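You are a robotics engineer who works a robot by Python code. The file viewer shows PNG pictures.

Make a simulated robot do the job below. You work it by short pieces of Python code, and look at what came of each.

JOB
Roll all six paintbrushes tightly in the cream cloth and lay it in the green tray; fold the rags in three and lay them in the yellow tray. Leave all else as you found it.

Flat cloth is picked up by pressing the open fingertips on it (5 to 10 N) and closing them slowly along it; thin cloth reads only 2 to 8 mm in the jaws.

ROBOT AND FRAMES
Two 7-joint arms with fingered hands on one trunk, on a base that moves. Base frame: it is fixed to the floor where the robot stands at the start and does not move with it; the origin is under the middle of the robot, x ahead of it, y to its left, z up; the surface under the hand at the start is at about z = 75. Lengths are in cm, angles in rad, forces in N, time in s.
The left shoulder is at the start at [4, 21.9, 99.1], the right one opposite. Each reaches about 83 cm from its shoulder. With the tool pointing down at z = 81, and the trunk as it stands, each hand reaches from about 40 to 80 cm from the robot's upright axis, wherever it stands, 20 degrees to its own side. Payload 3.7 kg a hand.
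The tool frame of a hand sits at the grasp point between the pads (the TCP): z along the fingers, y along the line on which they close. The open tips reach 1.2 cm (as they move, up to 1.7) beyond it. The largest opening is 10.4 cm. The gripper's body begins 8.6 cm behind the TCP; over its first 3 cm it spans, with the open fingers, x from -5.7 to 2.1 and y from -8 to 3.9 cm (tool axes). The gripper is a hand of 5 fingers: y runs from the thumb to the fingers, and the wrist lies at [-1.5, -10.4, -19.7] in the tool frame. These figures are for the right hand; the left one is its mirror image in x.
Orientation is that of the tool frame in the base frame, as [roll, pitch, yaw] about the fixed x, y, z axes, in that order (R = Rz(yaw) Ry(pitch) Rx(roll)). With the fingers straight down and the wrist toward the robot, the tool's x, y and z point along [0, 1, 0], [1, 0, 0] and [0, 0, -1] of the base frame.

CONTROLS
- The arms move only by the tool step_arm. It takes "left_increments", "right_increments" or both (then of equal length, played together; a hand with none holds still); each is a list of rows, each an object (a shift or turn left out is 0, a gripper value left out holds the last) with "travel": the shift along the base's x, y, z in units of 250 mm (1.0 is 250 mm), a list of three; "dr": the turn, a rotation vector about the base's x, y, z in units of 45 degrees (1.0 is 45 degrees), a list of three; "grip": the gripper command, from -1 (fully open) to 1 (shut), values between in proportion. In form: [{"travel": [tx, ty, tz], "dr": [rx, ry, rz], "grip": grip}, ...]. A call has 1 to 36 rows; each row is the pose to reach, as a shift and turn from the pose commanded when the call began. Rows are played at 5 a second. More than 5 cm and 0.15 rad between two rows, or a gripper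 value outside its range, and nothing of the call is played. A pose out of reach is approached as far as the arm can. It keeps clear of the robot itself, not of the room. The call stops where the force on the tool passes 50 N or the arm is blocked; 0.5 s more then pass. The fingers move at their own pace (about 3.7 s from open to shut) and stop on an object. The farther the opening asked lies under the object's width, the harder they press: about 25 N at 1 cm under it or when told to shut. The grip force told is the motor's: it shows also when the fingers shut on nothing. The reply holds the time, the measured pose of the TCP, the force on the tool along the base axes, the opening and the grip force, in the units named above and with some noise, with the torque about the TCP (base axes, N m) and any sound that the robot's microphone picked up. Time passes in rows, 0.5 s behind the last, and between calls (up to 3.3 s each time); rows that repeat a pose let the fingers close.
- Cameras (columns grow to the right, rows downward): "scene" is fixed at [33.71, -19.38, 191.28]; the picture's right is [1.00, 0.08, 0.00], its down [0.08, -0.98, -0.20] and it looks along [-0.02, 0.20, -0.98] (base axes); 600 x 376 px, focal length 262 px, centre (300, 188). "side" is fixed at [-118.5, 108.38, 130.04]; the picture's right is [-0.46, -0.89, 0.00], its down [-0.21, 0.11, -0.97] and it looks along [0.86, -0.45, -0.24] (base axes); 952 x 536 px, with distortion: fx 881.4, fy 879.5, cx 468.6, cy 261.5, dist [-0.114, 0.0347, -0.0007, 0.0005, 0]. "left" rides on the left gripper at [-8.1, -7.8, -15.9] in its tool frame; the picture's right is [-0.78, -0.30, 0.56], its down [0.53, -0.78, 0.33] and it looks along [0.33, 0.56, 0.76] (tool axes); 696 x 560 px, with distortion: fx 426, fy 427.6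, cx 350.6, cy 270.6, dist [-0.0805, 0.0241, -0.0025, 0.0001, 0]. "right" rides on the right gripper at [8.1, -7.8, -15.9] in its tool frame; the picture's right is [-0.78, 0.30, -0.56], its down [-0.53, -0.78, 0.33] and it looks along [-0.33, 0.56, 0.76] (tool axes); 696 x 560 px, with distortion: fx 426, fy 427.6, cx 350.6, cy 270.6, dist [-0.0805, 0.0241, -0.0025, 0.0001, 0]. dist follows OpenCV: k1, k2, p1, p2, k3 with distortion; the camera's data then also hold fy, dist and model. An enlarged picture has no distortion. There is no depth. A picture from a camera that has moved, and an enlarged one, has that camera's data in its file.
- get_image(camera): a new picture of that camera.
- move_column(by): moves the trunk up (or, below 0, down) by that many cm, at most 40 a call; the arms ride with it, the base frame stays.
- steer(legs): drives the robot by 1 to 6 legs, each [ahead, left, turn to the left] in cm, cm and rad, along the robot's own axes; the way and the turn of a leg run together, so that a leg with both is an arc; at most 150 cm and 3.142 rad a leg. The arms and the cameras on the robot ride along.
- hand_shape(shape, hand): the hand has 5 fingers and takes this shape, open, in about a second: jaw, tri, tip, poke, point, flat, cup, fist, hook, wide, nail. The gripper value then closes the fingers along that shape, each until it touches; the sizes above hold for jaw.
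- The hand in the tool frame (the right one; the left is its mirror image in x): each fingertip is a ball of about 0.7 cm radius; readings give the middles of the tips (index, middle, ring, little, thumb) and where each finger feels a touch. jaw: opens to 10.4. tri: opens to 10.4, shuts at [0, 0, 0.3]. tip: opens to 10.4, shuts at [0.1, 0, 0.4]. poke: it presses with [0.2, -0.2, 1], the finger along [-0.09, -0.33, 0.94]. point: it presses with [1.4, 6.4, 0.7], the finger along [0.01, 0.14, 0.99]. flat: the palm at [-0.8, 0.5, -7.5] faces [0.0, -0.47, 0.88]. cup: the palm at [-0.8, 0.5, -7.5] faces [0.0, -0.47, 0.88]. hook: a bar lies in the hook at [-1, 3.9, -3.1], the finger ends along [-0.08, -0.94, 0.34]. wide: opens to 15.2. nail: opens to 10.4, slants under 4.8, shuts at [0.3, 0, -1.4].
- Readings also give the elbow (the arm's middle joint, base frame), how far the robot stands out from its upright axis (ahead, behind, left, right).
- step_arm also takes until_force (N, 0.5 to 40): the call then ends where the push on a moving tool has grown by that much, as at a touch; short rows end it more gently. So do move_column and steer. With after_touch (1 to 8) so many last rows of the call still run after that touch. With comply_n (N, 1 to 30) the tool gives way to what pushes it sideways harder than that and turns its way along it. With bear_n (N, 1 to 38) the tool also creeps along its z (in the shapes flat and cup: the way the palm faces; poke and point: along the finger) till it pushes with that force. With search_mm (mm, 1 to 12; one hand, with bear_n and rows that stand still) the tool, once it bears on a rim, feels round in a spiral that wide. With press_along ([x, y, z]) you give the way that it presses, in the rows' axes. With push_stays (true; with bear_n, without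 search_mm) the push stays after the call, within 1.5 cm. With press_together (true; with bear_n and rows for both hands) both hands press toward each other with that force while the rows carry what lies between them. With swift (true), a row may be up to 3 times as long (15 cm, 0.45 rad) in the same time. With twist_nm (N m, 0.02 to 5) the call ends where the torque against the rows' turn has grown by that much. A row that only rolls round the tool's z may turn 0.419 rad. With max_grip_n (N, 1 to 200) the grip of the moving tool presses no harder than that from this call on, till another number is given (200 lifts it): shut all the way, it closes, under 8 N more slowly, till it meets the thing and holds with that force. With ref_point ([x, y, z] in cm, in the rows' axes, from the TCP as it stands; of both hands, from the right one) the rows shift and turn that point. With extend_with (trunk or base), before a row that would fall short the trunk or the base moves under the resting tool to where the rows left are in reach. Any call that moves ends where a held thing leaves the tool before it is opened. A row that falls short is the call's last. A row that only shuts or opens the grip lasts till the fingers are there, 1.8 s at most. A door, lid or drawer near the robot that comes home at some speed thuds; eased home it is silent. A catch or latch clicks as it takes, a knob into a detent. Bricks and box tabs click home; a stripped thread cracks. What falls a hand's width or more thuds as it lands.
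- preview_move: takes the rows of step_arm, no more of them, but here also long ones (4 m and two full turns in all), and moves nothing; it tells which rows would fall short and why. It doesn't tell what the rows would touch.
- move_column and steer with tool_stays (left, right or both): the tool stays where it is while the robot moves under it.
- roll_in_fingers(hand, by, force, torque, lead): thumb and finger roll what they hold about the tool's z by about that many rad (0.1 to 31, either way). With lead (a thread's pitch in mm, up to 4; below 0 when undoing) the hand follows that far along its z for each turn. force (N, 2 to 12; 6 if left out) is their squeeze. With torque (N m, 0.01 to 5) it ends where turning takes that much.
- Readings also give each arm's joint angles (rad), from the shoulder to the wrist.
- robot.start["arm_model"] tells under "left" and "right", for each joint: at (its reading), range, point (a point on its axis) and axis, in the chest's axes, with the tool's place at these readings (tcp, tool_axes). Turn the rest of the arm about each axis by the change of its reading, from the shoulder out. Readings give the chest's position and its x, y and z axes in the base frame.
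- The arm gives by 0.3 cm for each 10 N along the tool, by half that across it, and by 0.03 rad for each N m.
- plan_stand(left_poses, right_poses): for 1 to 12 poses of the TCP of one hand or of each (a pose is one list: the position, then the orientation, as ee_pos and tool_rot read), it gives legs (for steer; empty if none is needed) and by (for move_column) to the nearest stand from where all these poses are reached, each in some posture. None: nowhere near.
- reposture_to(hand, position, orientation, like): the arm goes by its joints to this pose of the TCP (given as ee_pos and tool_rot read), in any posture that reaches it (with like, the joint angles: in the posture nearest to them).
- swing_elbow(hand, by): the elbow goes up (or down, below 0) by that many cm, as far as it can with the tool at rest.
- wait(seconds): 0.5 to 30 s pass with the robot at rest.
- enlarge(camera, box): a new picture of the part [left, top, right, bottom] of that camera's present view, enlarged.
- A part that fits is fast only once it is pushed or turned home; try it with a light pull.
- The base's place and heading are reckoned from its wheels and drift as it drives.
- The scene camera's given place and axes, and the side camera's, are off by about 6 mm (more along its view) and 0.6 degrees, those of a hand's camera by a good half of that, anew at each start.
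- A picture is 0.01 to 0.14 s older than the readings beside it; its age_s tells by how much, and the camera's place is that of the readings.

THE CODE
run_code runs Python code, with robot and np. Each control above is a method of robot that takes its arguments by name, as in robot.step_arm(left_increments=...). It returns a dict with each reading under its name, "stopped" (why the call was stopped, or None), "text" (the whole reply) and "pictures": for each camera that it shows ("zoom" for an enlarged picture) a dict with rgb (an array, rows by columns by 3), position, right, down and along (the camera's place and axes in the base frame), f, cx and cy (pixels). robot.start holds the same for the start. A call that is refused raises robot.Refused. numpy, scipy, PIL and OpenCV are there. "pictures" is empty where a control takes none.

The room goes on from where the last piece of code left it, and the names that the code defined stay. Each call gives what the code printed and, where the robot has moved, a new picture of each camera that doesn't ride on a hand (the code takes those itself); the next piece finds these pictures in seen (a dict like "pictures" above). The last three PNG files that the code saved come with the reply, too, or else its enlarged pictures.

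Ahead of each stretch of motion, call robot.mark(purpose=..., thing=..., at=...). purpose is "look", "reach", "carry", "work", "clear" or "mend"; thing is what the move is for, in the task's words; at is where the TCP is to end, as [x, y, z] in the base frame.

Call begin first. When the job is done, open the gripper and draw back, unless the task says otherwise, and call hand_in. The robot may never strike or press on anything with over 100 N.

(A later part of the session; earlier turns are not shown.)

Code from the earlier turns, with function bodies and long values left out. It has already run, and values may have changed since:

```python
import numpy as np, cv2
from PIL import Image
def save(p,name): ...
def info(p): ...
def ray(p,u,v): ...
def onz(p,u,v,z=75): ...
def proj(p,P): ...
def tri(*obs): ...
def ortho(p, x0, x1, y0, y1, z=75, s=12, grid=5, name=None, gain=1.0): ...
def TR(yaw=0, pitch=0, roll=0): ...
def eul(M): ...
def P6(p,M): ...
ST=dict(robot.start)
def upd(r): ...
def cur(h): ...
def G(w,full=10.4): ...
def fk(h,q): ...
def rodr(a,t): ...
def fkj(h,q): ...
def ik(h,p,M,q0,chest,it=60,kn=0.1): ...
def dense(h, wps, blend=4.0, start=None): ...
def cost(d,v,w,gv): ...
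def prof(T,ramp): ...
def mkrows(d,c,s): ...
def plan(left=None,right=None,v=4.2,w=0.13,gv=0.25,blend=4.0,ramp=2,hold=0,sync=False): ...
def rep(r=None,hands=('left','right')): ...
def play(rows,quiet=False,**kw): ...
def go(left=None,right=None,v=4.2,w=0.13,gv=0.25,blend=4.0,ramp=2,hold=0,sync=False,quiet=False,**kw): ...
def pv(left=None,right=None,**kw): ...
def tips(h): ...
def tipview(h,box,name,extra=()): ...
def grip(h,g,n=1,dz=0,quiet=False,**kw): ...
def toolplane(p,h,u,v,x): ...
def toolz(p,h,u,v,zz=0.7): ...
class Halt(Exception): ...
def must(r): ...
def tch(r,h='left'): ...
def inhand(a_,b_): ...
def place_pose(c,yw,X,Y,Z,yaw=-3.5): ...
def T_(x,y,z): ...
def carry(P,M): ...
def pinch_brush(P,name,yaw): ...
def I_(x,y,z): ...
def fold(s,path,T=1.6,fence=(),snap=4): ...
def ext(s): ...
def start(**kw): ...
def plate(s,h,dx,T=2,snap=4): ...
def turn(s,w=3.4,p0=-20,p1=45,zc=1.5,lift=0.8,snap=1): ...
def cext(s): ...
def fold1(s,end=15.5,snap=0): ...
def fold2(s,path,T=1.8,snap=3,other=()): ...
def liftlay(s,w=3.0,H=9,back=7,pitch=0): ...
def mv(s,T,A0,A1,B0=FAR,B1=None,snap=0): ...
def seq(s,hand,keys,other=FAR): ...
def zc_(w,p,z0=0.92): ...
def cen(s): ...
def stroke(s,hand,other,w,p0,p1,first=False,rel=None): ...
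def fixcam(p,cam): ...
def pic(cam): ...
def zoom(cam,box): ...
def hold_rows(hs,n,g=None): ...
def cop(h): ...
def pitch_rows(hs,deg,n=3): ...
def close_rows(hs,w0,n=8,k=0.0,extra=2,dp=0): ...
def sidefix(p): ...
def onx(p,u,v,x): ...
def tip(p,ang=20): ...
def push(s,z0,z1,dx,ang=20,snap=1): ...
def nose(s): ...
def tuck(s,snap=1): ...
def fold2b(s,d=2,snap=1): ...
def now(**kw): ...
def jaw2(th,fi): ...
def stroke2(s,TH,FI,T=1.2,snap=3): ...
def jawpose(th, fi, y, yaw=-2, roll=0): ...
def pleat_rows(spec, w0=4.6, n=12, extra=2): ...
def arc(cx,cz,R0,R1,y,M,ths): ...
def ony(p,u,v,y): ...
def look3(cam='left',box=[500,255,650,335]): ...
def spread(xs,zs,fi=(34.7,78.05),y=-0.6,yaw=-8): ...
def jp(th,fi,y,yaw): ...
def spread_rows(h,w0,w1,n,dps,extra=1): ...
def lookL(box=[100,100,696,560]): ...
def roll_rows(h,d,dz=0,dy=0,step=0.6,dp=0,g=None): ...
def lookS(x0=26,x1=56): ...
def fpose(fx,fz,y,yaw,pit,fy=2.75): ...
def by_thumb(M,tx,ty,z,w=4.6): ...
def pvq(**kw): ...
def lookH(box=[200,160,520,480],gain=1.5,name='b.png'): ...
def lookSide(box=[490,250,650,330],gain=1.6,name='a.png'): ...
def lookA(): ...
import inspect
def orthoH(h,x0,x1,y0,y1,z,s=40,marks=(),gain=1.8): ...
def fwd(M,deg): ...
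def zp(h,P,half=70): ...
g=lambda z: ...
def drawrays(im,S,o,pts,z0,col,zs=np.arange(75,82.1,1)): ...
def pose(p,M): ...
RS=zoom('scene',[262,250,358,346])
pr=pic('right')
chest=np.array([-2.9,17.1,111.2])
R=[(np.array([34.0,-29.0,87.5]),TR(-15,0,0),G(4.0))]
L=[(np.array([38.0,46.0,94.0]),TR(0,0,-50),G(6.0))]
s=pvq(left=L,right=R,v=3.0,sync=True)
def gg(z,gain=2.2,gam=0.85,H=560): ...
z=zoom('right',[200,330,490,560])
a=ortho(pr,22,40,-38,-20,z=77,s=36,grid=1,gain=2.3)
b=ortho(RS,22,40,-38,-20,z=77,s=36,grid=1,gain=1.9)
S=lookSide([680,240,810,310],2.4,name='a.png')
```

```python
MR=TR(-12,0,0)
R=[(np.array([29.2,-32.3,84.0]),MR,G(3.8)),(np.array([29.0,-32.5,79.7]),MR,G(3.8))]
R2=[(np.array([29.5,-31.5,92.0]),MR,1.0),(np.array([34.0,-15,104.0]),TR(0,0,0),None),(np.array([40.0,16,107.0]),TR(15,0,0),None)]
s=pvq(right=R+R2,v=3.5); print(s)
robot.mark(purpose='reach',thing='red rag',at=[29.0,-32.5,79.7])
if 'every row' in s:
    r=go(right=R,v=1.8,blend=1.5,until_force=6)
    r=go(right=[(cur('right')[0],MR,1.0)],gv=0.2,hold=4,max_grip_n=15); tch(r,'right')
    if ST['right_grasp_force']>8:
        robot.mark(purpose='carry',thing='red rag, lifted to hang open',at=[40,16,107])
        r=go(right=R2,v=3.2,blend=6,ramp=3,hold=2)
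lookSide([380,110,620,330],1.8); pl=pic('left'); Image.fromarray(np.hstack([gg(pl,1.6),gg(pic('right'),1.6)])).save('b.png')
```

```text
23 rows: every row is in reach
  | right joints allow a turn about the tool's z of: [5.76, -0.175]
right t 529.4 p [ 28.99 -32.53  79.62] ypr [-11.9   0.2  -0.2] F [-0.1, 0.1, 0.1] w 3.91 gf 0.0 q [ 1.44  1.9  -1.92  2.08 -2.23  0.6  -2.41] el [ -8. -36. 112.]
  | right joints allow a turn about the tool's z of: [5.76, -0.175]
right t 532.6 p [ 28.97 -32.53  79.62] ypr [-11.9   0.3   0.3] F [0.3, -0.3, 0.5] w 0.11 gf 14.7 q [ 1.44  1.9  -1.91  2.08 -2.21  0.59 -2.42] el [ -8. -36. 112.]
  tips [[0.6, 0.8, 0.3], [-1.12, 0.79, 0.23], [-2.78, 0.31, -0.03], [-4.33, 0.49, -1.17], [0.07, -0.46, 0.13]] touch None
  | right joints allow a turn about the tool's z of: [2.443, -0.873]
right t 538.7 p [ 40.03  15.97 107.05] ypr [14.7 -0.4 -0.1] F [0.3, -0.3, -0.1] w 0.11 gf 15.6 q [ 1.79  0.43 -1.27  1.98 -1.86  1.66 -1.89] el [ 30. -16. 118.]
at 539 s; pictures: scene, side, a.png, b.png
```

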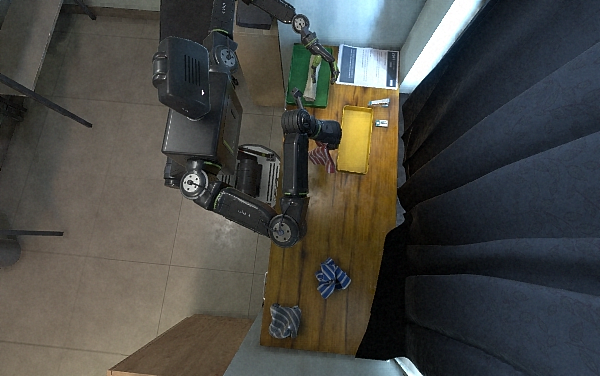

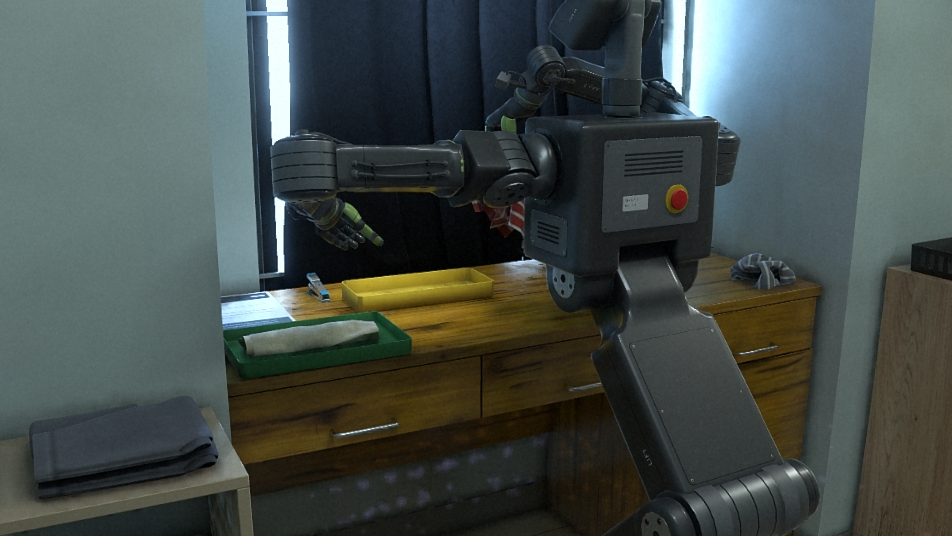

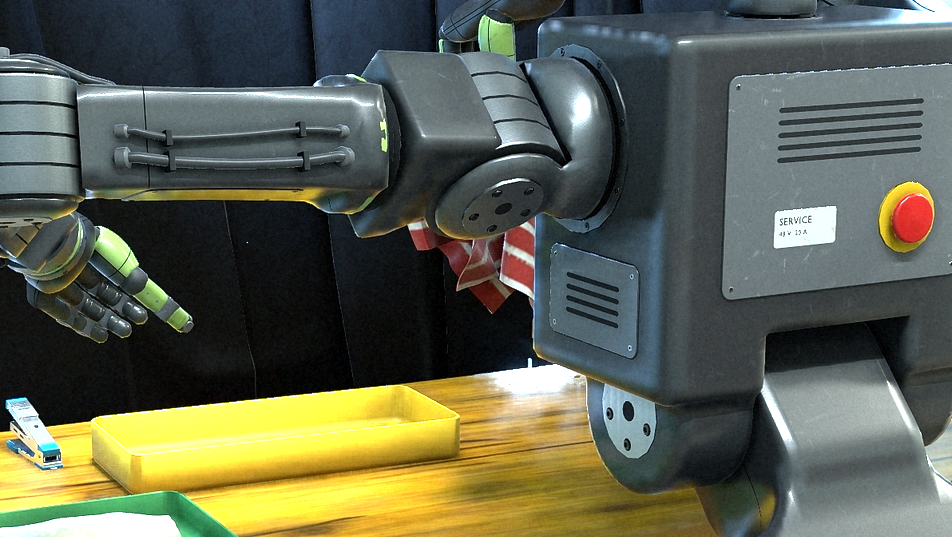

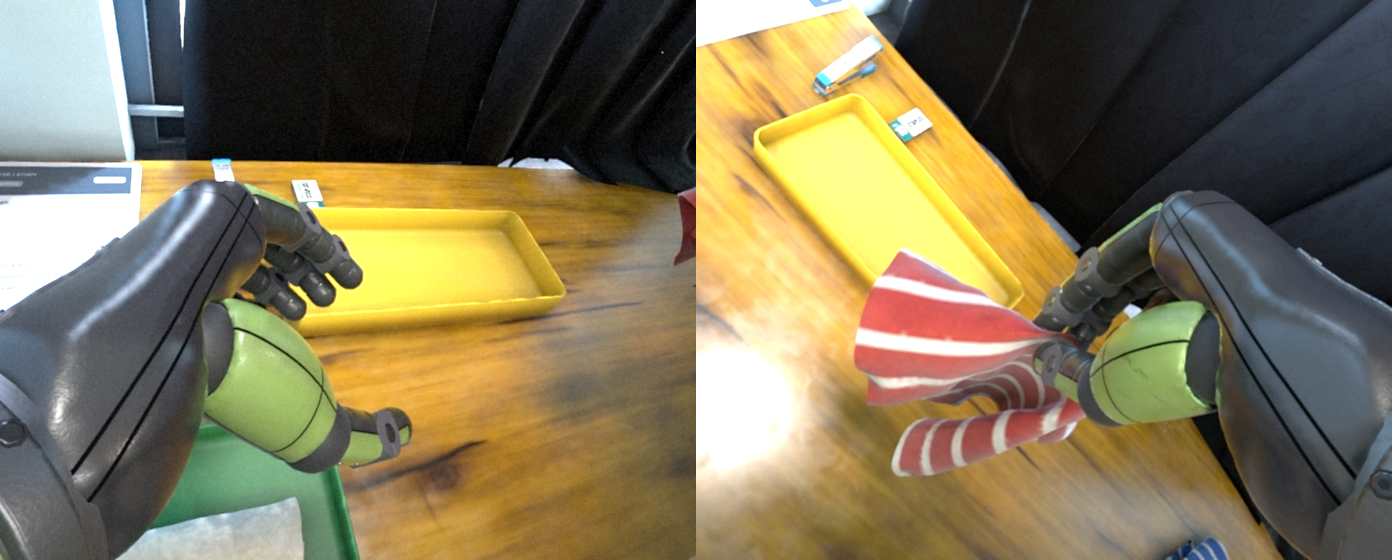

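```python
R=[(np.array([39.0,27.0,101.0]),TR(20,0,0),None)]
s=pvq(right=R,v=2.5); print(s)
robot.mark(purpose='carry',thing='red rag, offered to the left hand',at=[39,27,101])
if 'every row' in s: r=go(right=R,v=2.2,hold=2)
S=lookSide([380,170,540,300],1.9); PL=pic('left'); PR=pic('right'); Image.fromarray(np.hstack([gg(PL,1.5),gg(PR,1.5)])).save('b.png')
PS=zoom('scene',[290,90,370,170]); Image.fromarray(gg(PS,1.5,H=700)).save('c.png')
```

```text
8 rows: every row is in reach
  | right joints allow a turn about the tool's z of: [1.571, -0.873]
right t 542.1 p [ 39.    27.03 100.95] ypr [19.9  0.2  0.2] F [0.2, -0.4, -0.1] w 0.11 gf 15.1 q [ 1.72  0.13 -1.4   1.83 -2.01  1.56 -1.8 ] el [ 32.  -7. 116.]
at 543 s; pictures: scene, side, a.png, b.png, c.png
```

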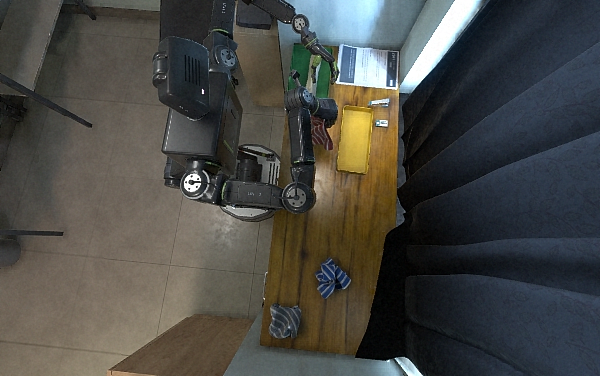

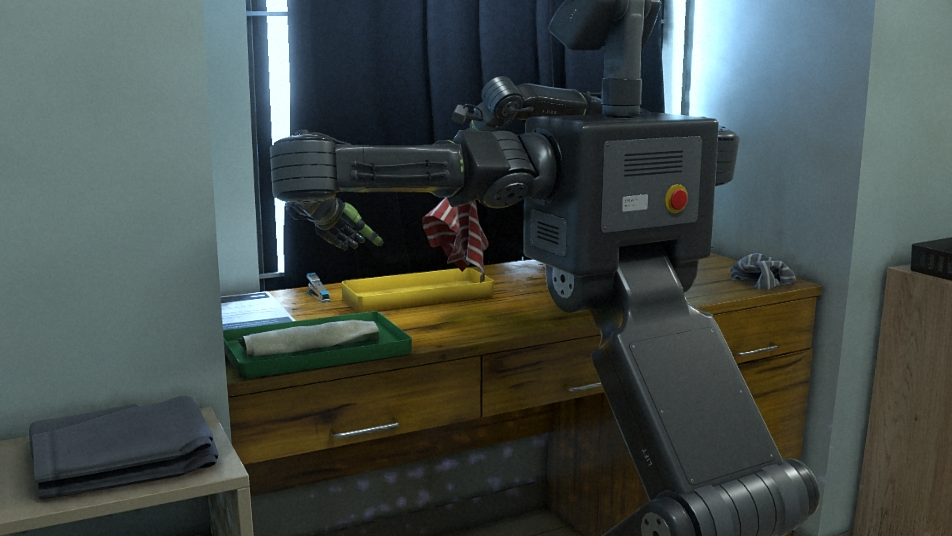

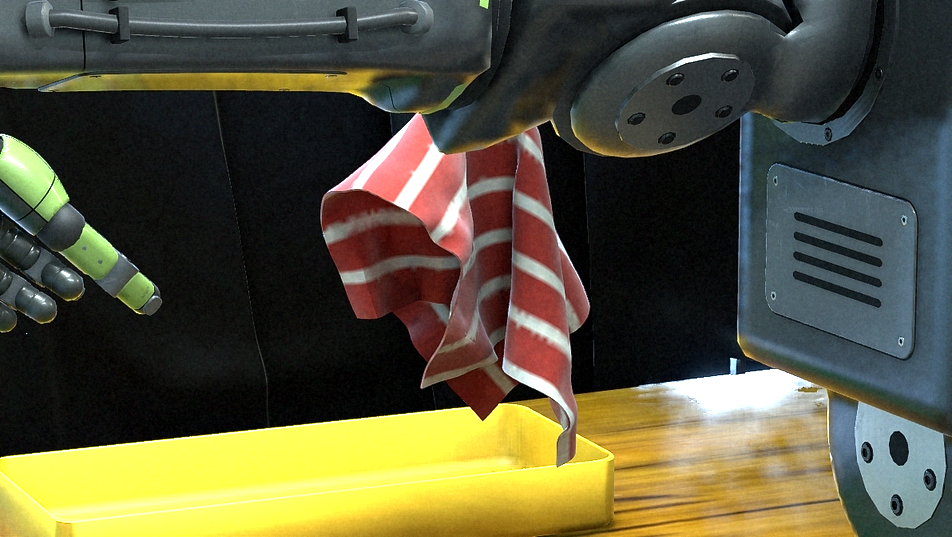

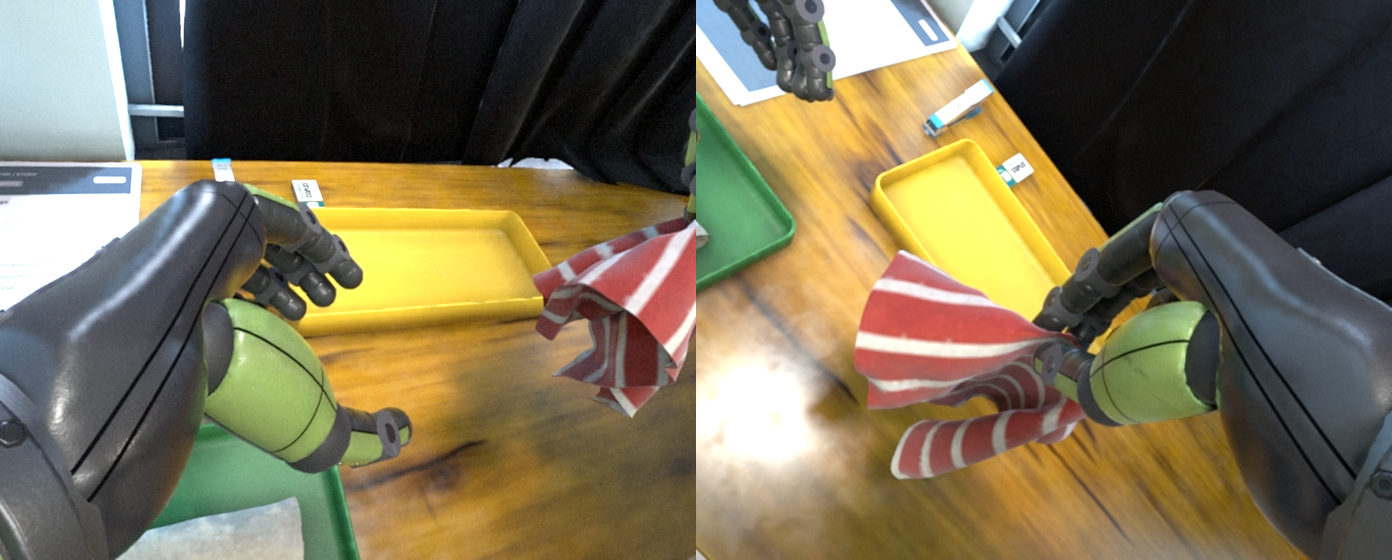

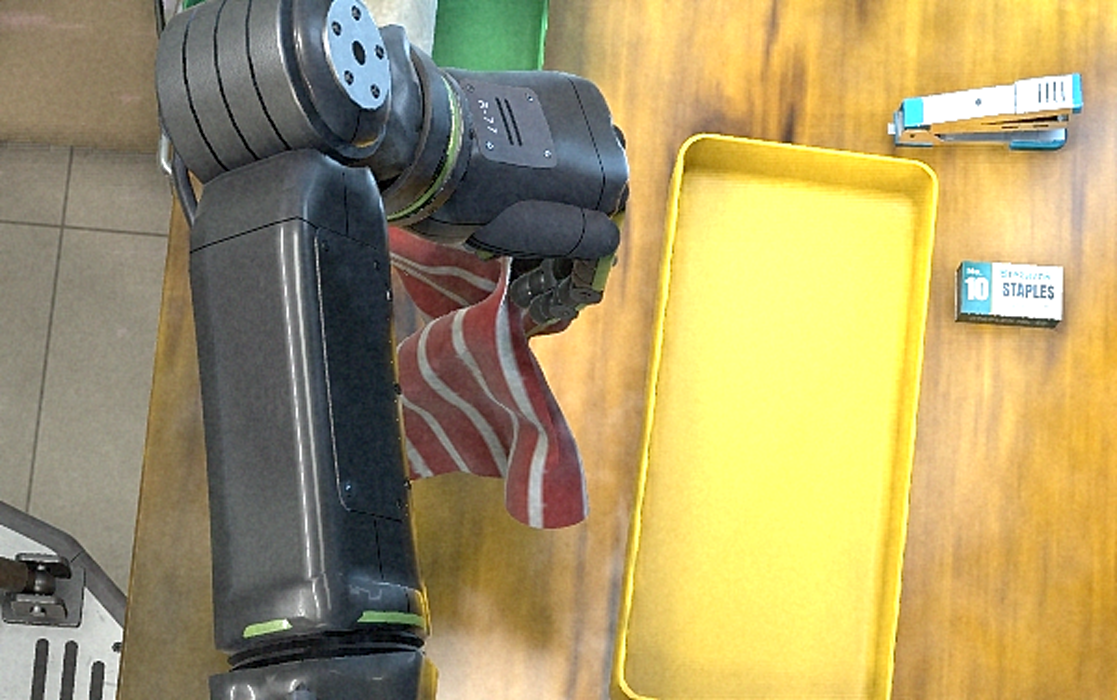

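```python
ZL=zoom('left',[456,226,696,426]); Image.fromarray(gg(ZL,1.6,H=ZL['rgb'].shape[0])).save('b.png'); print(ZL['rgb'].shape)
def tri(*obs):
    A=np.zeros((3,3)); b=np.zeros(3); rays=[]
    for p,u,v in obs:
        o,d=ray(p,u,v); d=d/np.linalg.norm(d); Q=np.eye(3)-np.outer(d,d); A+=Q; b+=Q@o; rays.append((o,Q))
    X=np.linalg.solve(A,b); return X.round(2),np.round([np.linalg.norm(Q@(X-o)) for o,Q in rays],2)
for nm,(u,v) in dict(C1=(358,318),C2=(421,387),C3=(485,420),C4=(558,466)).items():
    print(nm,[ (tri((S,u,v),(PL,a,b))) for a,b in [(551,340),(552,375),(632,416)]])
im=np.array(Image.open('a.png'))
for t in tips('left'):
    u,v=proj(S,t); cv2.circle(im,(int(u),int(v)),5,(255,0,0),1)
Image.fromarray(im).save('a.png')
```

```text
(562, 696, 3)
C1 [(array([37.32, 33.71, 91.32]), array([0.61, 0.61])), (array([35.23, 34.95, 91.62]), array([0.29, 0.29])), (array([31.73, 35.7 , 93.53]), array([1.65, 1.65]))]
C2 [(array([38.94, 29.35, 87.11]), array([0.77, 0.77])), (array([36.37, 30.94, 87.55]), array([0.36, 0.36])), (array([32.08, 31.97, 89.98]), array([2.02, 2.02]))]
C3 [(array([40.11, 25.54, 84.3 ]), array([0.25, 0.25])), (array([37.13, 27.45, 84.87]), array([0.2, 0.2])), (array([32.3 , 28.62, 87.63]), array([1.69, 1.69]))]
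C4 [(array([41.62, 20.82, 80.58]), array([0.22, 0.22])), (array([38.12, 23.16, 81.35]), array([0.73, 0.73])), (array([32.6 , 24.56, 84.57]), array([1.48, 1.48]))]
at 543 s; pictures: b.png, a.png
```

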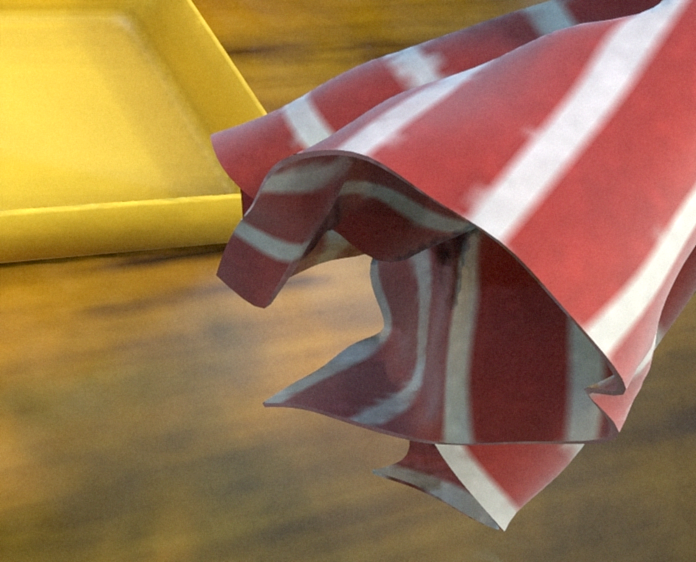

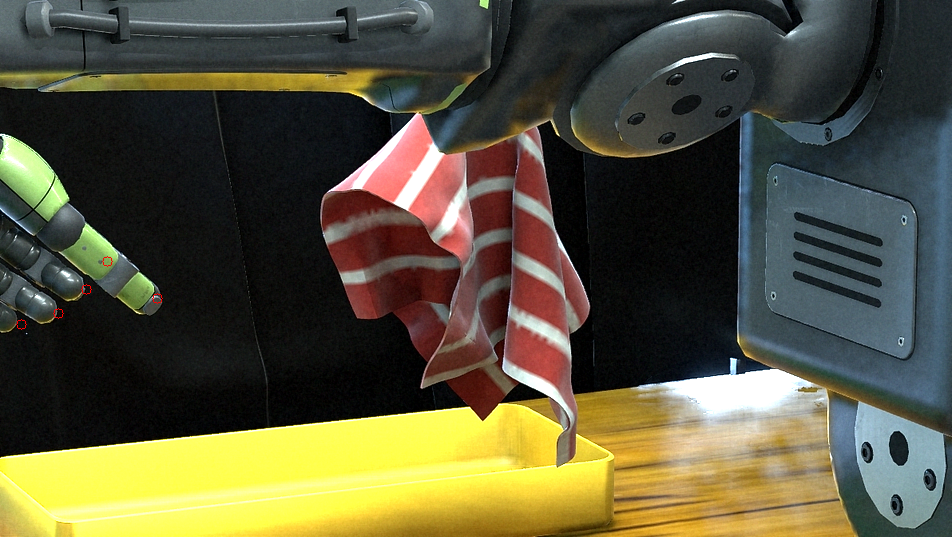

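```python
def shifted(p,du,dv):
    q=dict(p); k=p['f']/881.4; q['cx']=p['cx']+du*k; q['cy']=p['cy']+dv*k; return q
SL=shifted(S,-3.0,-1.0)
for nm,s_,l_ in [('C1',(358,318),(217,277)),('bend',(378,318),(265,305)),('edge2',(420,300),(335,230)),('stripe1 end',(340,275),(238,226)),('stripe2 end',(324,237),(262,185)),('arch',(328,192),(330,152)),('near1',(398,204),(490,235)),('near2',(465,262),(623,388)),('C2',(421,387),(263,404)),('C4',(558,466),(373,470)),('C4b',(503,362),(503,530))]:
    print(nm,tri((SL,*s_),(ZL,*l_)))
```

```text
C1 (array([38.83, 32.68, 90.34]), array([0.14, 0.14]))
bend (array([37.85, 32.04, 90.5 ]), array([0.16, 0.16]))
edge2 (array([39.25, 29.  , 90.86]), array([0.2, 0.2]))
stripe1 end (array([38.93, 33.61, 92.58]), array([0.12, 0.12]))
stripe2 end (array([38.74, 34.58, 94.58]), array([0.08, 0.08]))
arch (array([38.06, 34.82, 96.77]), array([0.15, 0.15]))
near1 (array([36.07, 31.98, 96.31]), array([0.1, 0.1]))
near2 (array([33.24, 29.47, 94.18]), array([0.43, 0.43]))
C2 (array([36.64, 30.29, 87.06]), array([0.16, 0.16]))
C4 (array([35.28, 23.28, 82.48]), array([0.17, 0.17]))
C4b (array([32.07, 28.12, 89.11]), array([0.2, 0.2]))
at 543 s; pictures: none, as the robot has not moved
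```

```python
ML=TR(0,0,-98); pin=np.array([38.8,32.3,93.7]); tgt=pin-0.35*ML[:,2]
L=[(tgt-4.0*ML[:,2],ML,G(3.6))]
s=pvq(left=L+[(tgt,ML,None)],v=2.0); print(s)
robot.mark(purpose='reach',thing='red rag, first corner',at=list(tgt))
if 'every row' in s: r=go(left=L,v=2.0,w=0.14)
S=lookSide([380,170,500,280],1.9); ZL=zoom('left',[250,200,600,480]); im=gg(ZL,1.6,H=ZL['rgb'].shape[0])
for P in [pin,np.array([38.83,32.68,90.34]),np.array([38.74,34.58,94.58])]:
    u,v=proj(ZL,P); cv2.circle(im,(int(u),int(v)),6,(0,255,255),1)
Image.fromarray(im).save('b.png')
```

```text
11 rows: left hand would fall short: row 4, 5, 6, 7, 8, 9, 10, 11 (row 4: joint 5 at its end (1 is at the shoulder); short by 1.3 cm and 0.122 rad; another posture of the arm reaches the last pose; with extend_with the robot looks for a place from which the rows are in reach)
at 543 s; pictures: scene, side, a.png, b.png
```

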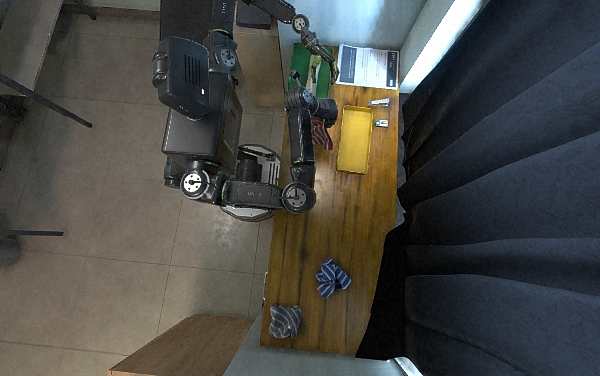

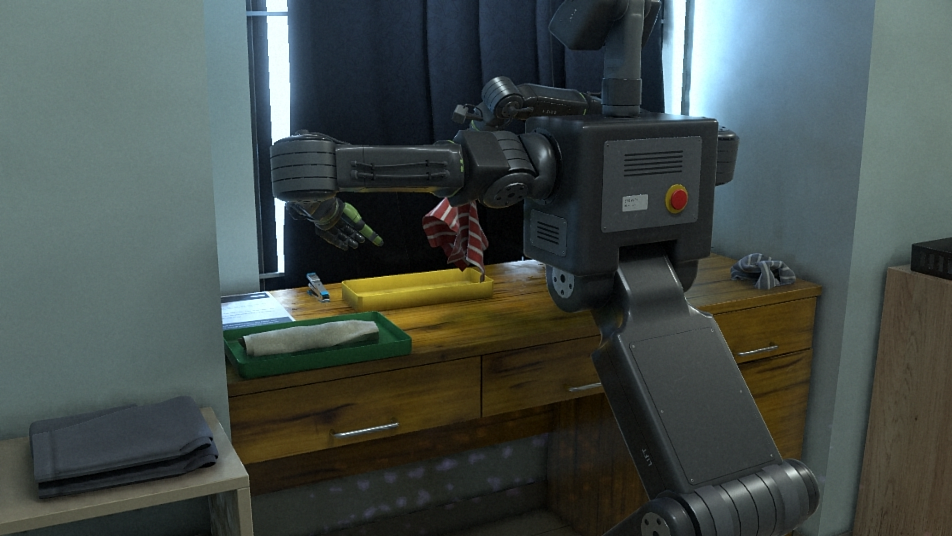

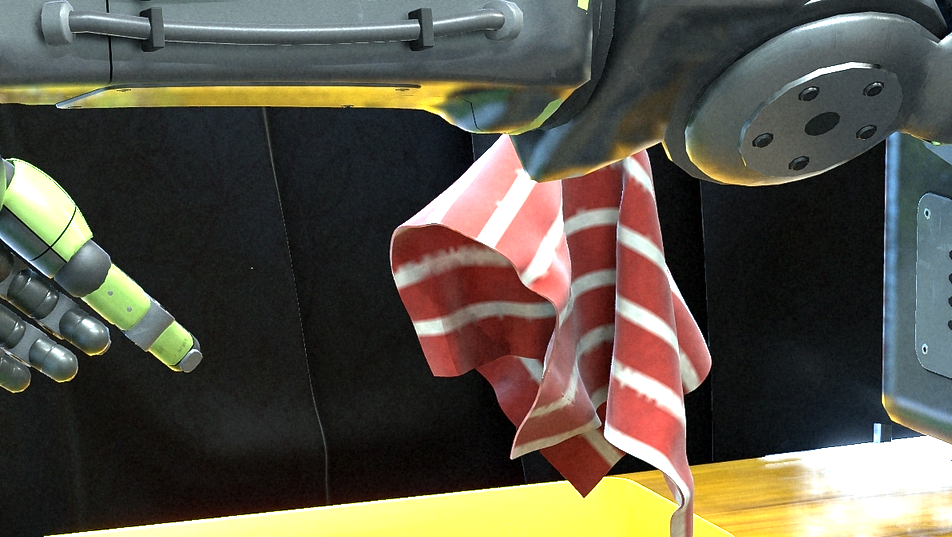

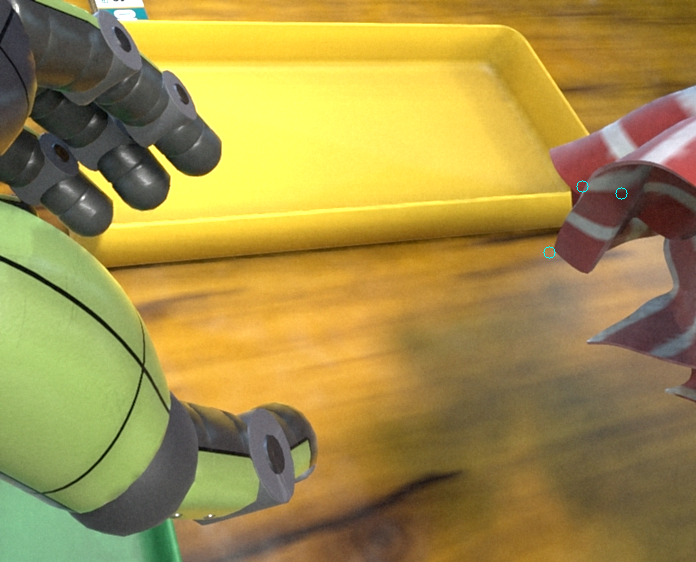

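```python
for yw,pt,roll in [(0,0,-90),(0,0,-80),(0,0,-70),(0,0,-60),(15,0,-90),(-15,0,-90),(-25,0,-90),(0,15,-80),(0,-15,-80)]:
    ML=TR(yw,pt,roll); tgt=pin-0.35*ML[:,2]
    L=[(tgt-4.0*ML[:,2],ML,G(3.6)),(tgt,ML,None)]
    print(yw,pt,roll,pvq(left=L,v=2.0)[:170])
q0=np.array(ST['left_joint angles'])
for roll in (-50,-60,-70,-80,-90,-100):
    ML=TR(0,0,roll); out=ik('left',pin,ML,q0,chest); print(roll,[np.round(o,2) for o in out] if isinstance(out,tuple) else np.round(out,2))
    q0=out[0] if isinstance(out,tuple) else out
```

```text
0 0 -90 10 rows: left hand would fall short: row 4, 5, 6, 7, 8, 9, 10 (row 4: joint 5 at its end (1 is at the shoulder); short by 1.5 cm and 0.122 rad; another posture of the arm
0 0 -80 9 rows: left hand would fall short: row 4, 5, 6, 7, 8, 9 (row 4: joint 5 at its end (1 is at the shoulder); short by 1.0 cm and 0.052 rad; another posture of the arm reac
0 0 -70 9 rows: every row is in reach
0 0 -60 10 rows: every row is in reach
15 0 -90 10 rows: left hand would fall short: row 4, 5, 6, 7, 8, 9, 10 (row 4: joint 3, 5 at its end (1 is at the shoulder); short by 0.4 cm and 0.035 rad; another posture of the 
-15 0 -90 10 rows: every row is in reach
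-25 0 -90 11 rows: every row is in reach
0 15 -80 9 rows: every row is in reach
0 -15 -80 9 rows: left hand would fall short: row 4, 5, 6, 7, 8, 9 (row 4: joint 3, 5 at its end (1 is at the shoulder); short by 1.7 cm and 0.105 rad; another posture of the arm r
-50 [array([ 0.55,  1.3 , -0.68,  2.27,  1.24, -0.61,  1.2 ]), np.float64(0.0), np.float64(0.25), array([[  1.07,  31.97, 111.29],
       [  1.07,  38.82, 111.3 ],
       [  2.43,  47.98, 109.12],
       [  7.55,  69.02, 103.82],
       [ 15.21,  63.28, 103.94],
       [ 28.36,  48.38, 105.23],
       [ 31.67,  45.02, 102.41]])]
-60 [array([ 0.38,  1.31, -0.59,  2.22,  1.45, -0.41,  1.02]), np.float64(0.0), np.float64(0.3), array([[  1.07,  31.97, 111.29],
       [  1.07,  38.82, 111.3 ],
       [  1.98,  48.01, 109.02],
       [  6.04,  69.17, 103.28],
       [ 14.08,  64.01, 102.53],
       [ 28.36,  50.14, 102.26],
       [ 31.67,  46.33, 100.07]])]
-70 [array([-0.01,  0.96, -0.1 ,  2.16,  1.6 , -0.62,  0.75]), np.float64(0.0), np.float64(0.36), array([[  1.07,  31.97, 111.29],
       [  1.07,  38.82, 111.3 ],
       [  1.04,  46.64, 105.87],
       [  2.95,  64.76,  93.03],
       [ 11.83,  61.36,  94.24],
       [ 28.36,  51.35,  99.03],
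       [ 31.67,  47.23,  97.53]])]
-80 [array([-0.07,  0.6 ,  0.1 ,  2.09,  1.64, -0.87,  0.6 ]), np.float64(0.0), np.float64(0.42), array([[  1.07,  31.97, 111.29],
       [  1.07,  38.82, 111.3 ],
       [  0.57,  44.25, 103.5 ],
       [  1.38,  57.07,  85.29],
       [ 10.62,  56.18,  87.63],
       [ 28.36,  51.99,  95.64],
       [ 31.67,  47.67,  94.88]])]
-90 [array([-0.09,  0.44,  0.16,  2.02,  1.75, -0.93,  0.49]), np.float64(0.0), np.float64(0.49), array([[  1.07,  31.97, 111.29],
       [  1.07,  38.82, 111.3 ],
       [  0.34,  42.89, 102.73],
       [  0.6 ,  52.67,  82.7 ],
       [  9.97,  53.08,  84.63],
       [ 28.36,  52.03,  92.2 ],
       [ 31.67,  47.64,  92.2 ]])]
-100 [array([-0.1 ,  0.31,  0.2 ,  1.95,  1.86, -0.97,  0.41]), np.float64(0.0), np.float64(0.56), array([[  1.07,  31.97, 111.29],
       [  1.07,  38.82, 111.3 ],
       [  0.21,  41.72, 102.28],
       [  0.14,  48.88,  81.17],
       [  9.55,  50.19,  82.39],
       [ 28.36,  51.47,  88.79],
       [ 31.67,  47.14,  89.56]])]
at 543 s; pictures: scene, side
```

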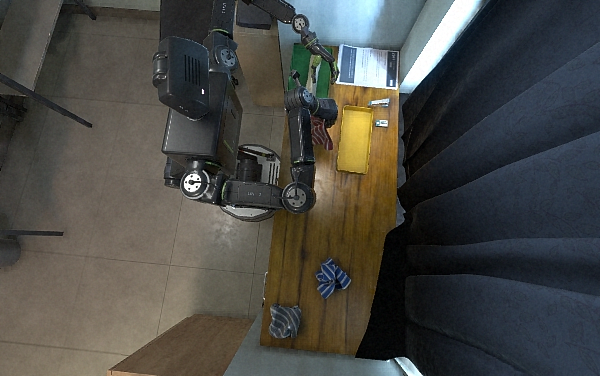

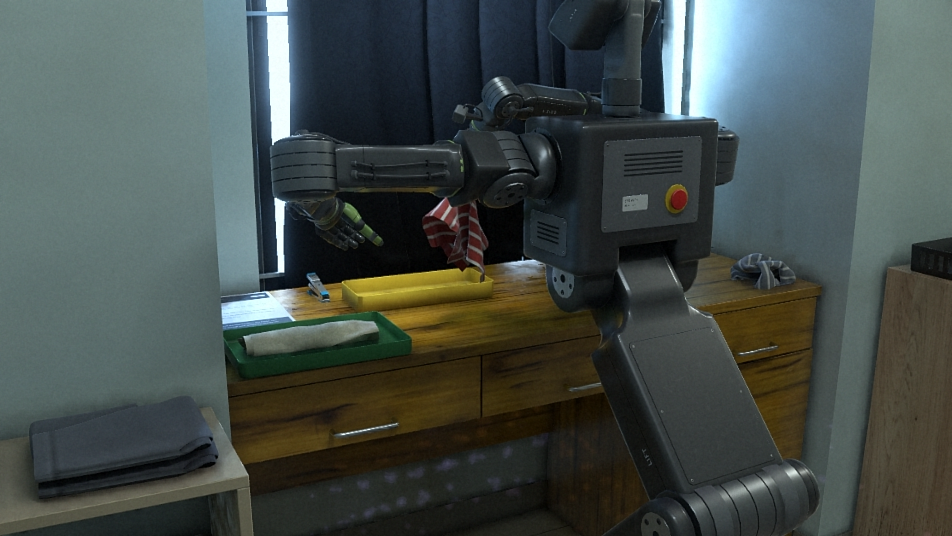

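```python
ML=TR(-20,0,-92); pin=np.array([38.4,32.3,93.6]); tgt=pin-0.35*ML[:,2]
L=[(tgt-4.0*ML[:,2],ML,G(3.6))]
s=pvq(left=L+[(tgt,ML,None),(tgt+[2,4,8],TR(-15,0,-55),None),(np.array([40,36,116.]),TR(-10,0,0),None)],v=3.0); print(s)
robot.mark(purpose='reach',thing='red rag, first corner',at=list(tgt))
if 'every row' in s: r=go(left=L,v=2.0,w=0.14)
S=lookSide([380,170,500,280],1.9); ZL=zoom('left',[250,200,600,480]); im=gg(ZL,1.6,H=ZL['rgb'].shape[0])
for P in [pin,np.array([38.83,32.68,90.34]),np.array([38.74,34.58,94.58])]:
    u,v=proj(ZL,P); cv2.circle(im,(int(u),int(v)),6,(0,255,255),1)
Image.fromarray(im).save('b.png')
```

```text
22 rows: every row is in reach
  | left joints allow a turn about the tool's z of: [1.571, -2.443]
left t 545.0 p [39.93 36.33 93.51] ypr [-20.   -0.  -91.8] F [0.2, 0.5, -0.4] w 3.47 gf 0.1 q [ 0.4   1.07 -0.65  1.61  2.82 -0.95 -0.2 ] el [ 9. 66. 97.]
at 545 s; pictures: scene, side, a.png, b.png
```

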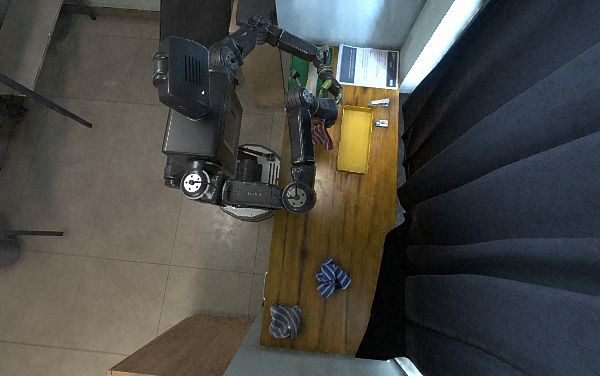

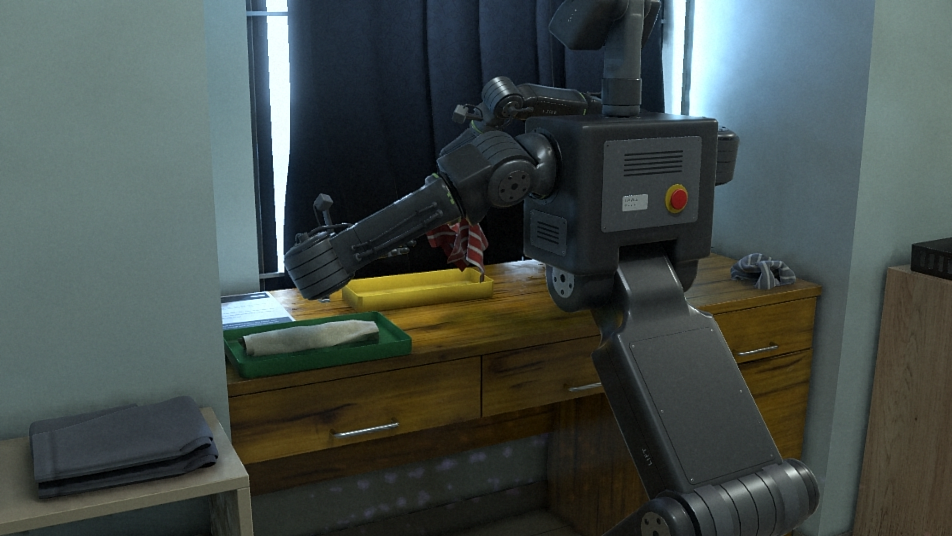

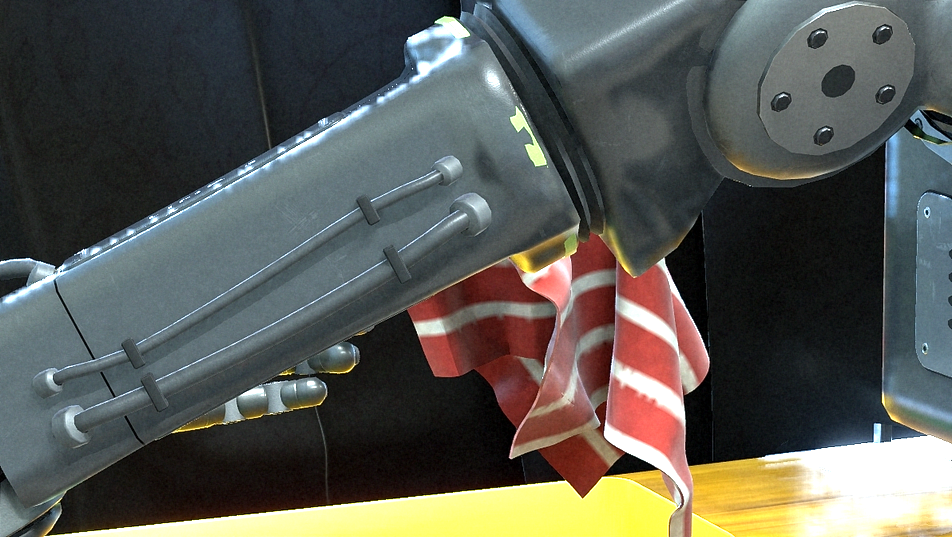

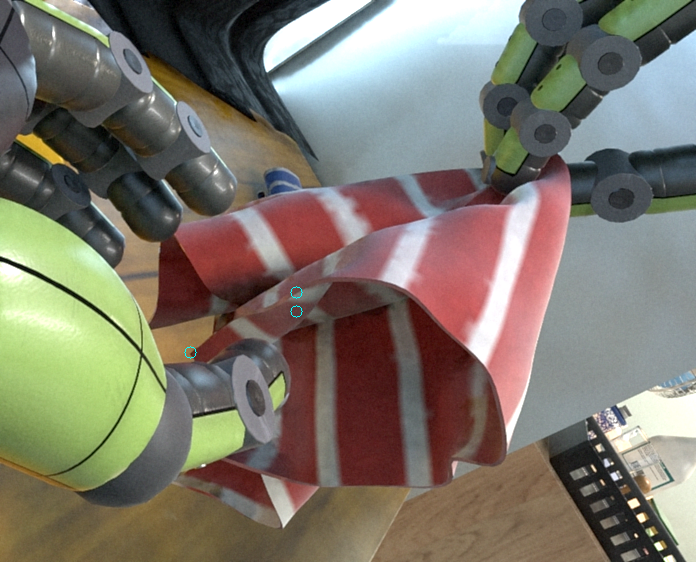

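```python
r=go(left=[(tgt,ML,G(3.0))],v=1.2,quiet=True)
r=go(left=[(tgt,ML,1.0)],gv=0.2,hold=4,max_grip_n=15); tch(r)
ZL=zoom('left',[250,200,600,480]); Image.fromarray(gg(ZL,1.6)).save('b.png'); Image.fromarray(gg(pic('right'),1.5)).save('c.png'); S=lookSide([380,170,500,280],1.9)
```

```text
| left joints allow a turn about the tool's z of: [1.745, -2.618]
left t 550.6 p [38.58 32.62 93.54] ypr [-20.    0.1 -92.4] F [0.6, 0.5, -0.2] w 0.5 gf 14.7 q [ 0.22  0.9  -0.37  1.73  2.5  -0.91  0.03] el [ 7. 63. 92.]
  tips [[-0.48, 0.9, 0.31], [1.16, 0.55, 0.18], [2.75, 0.47, -0.05], [4.25, 0.49, -1.18], [-0.14, -0.38, 0.04]] touch None
at 551 s; pictures: scene, side, b.png, c.png, a.png
```

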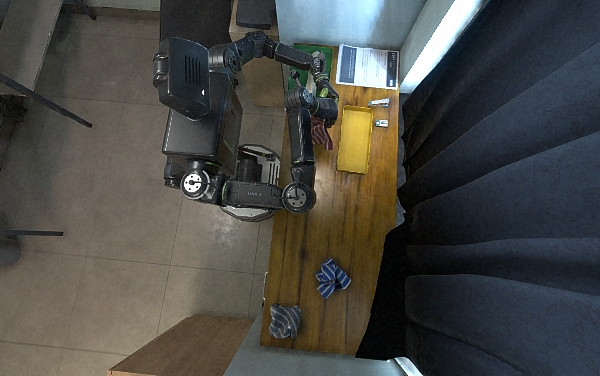

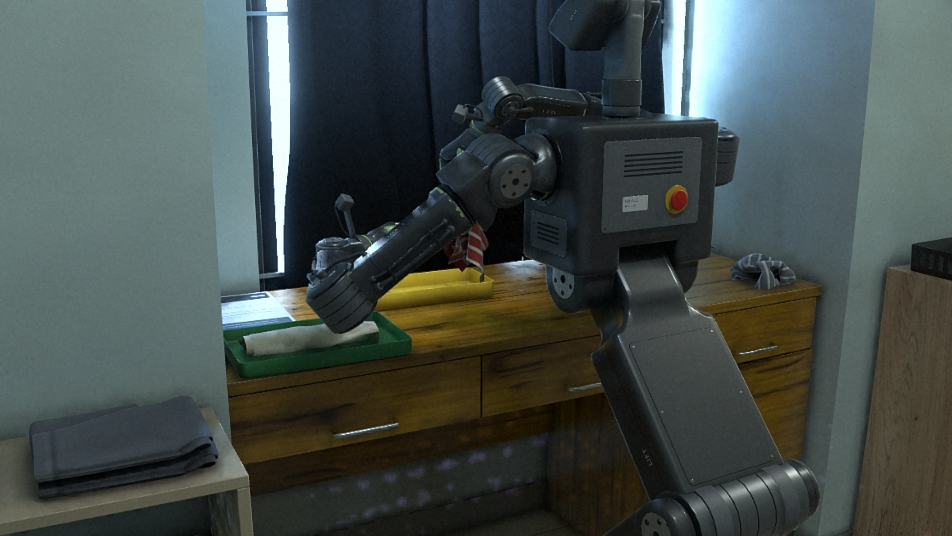

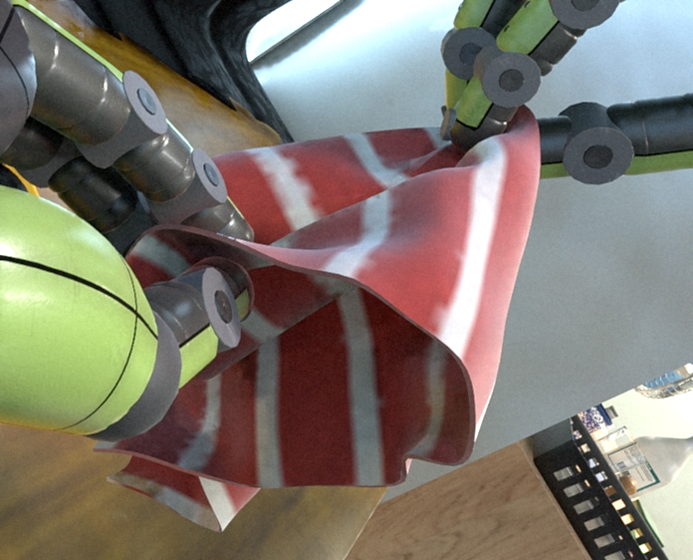

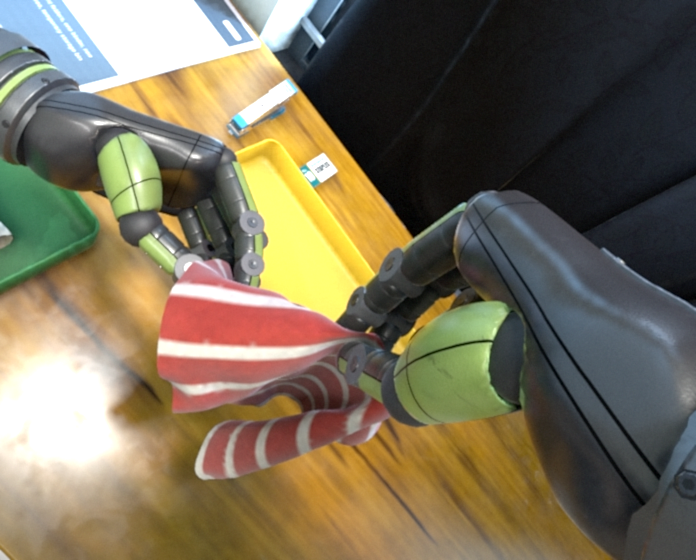

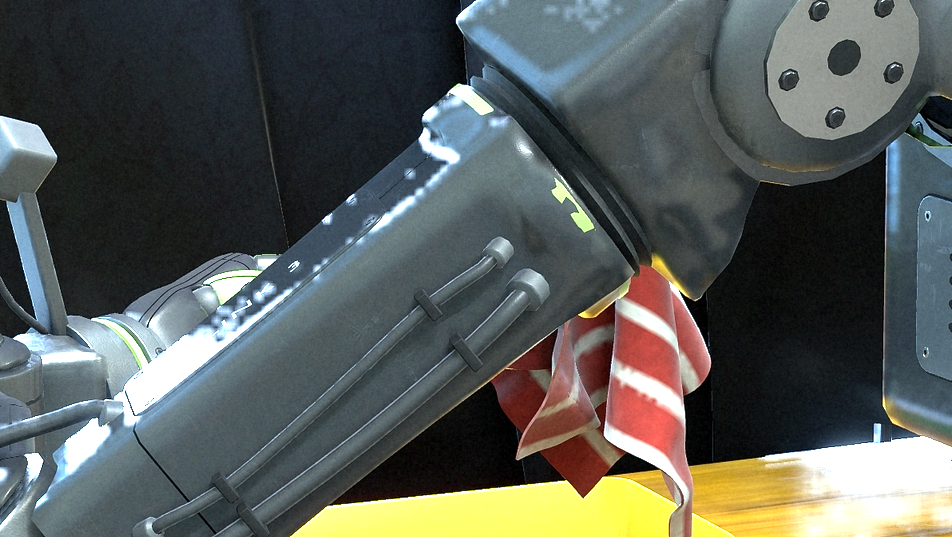

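```python
pL,ML=cur('left'); pR,MR=cur('right')
L=[(np.array([39.0,33.0,104.0]),TR(-18,0,-62),None),(np.array([39.3,33.2,107.0]),TR(-16,0,-52),None),(np.array([39.6,33.2,112.0]),TR(-12,0,-30),None),(np.array([40.0,33.0,116.5]),TR(-5,0,8),None)]
R=[(np.array([39.0,26.0,109.5]),TR(20,0,12),1.0),(np.array([39.0,25.3,112.5]),TR(20,0,18),G(3.5)),(np.array([39.0,15.0,112.0]),TR(18,0,40),G(4.5)),(np.array([39.0,12.0,94.0]),TR(10,0,70),G(4.5))]
s=pvq(left=L,right=R,v=3.0,gv=0.14,sync=True); print(s)
print(pvq(right=R+[(np.array([39.0,24.0,92.0]),TR(10,0,90),None)],v=4))
```

```text
20 rows: every row is in reach
17 rows: every row is in reach
at 551 s; pictures: scene, side
```

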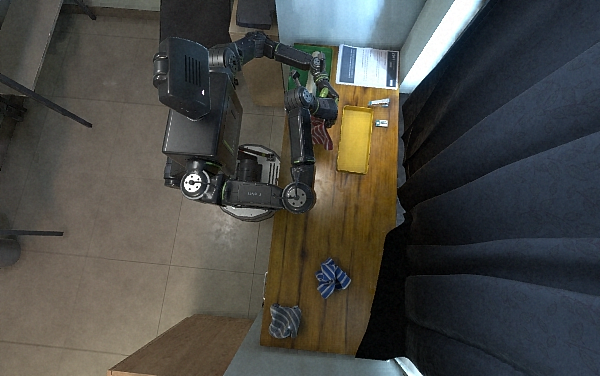

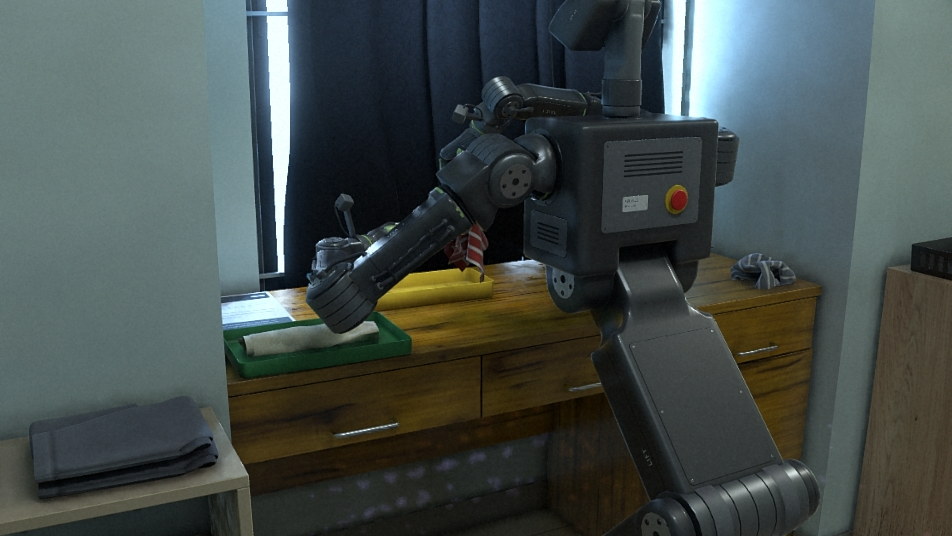

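```python
robot.mark(purpose='work',thing='red rag, hung from its corner',at=[40,33,116.5])
r=go(left=L,right=R,v=3.0,gv=0.14,sync=True,hold=3)
S=lookSide([360,80,540,300],1.9); PL=pic('left'); PR=pic('right'); Image.fromarray(np.hstack([gg(PL,1.5),gg(PR,1.5)])).save('b.png')
PS=zoom('scene',[280,60,380,160]); Image.fromarray(gg(PS,1.4,H=600)).save('c.png')
```

```text
| left joints allow a turn about the tool's z of: [2.269, -2.094]
  | right joints allow a turn about the tool's z of: [6.283, 0.0]
left t 556.0 p [ 39.98  33.   116.49] ypr [-4.9 -0.1  7.9] F [0.1, -0.2, 0.2] w 0.16 gf 14.9 q [ 2.02  0.71 -1.22  1.92  1.46 -1.88  1.02] el [ 24.  58. 123.]
right t 556.0 p [38.99 12.1  94.07] ypr [10.  -0.5 69.6] F [-0.2, -0.6, -0.4] w 4.28 gf 0.2 q [ 0.66  1.01 -0.92  2.12 -1.69  0.39 -2.14] el [ 13. -31.  98.]
at 557 s; pictures: scene, side, a.png, b.png, c.png
```

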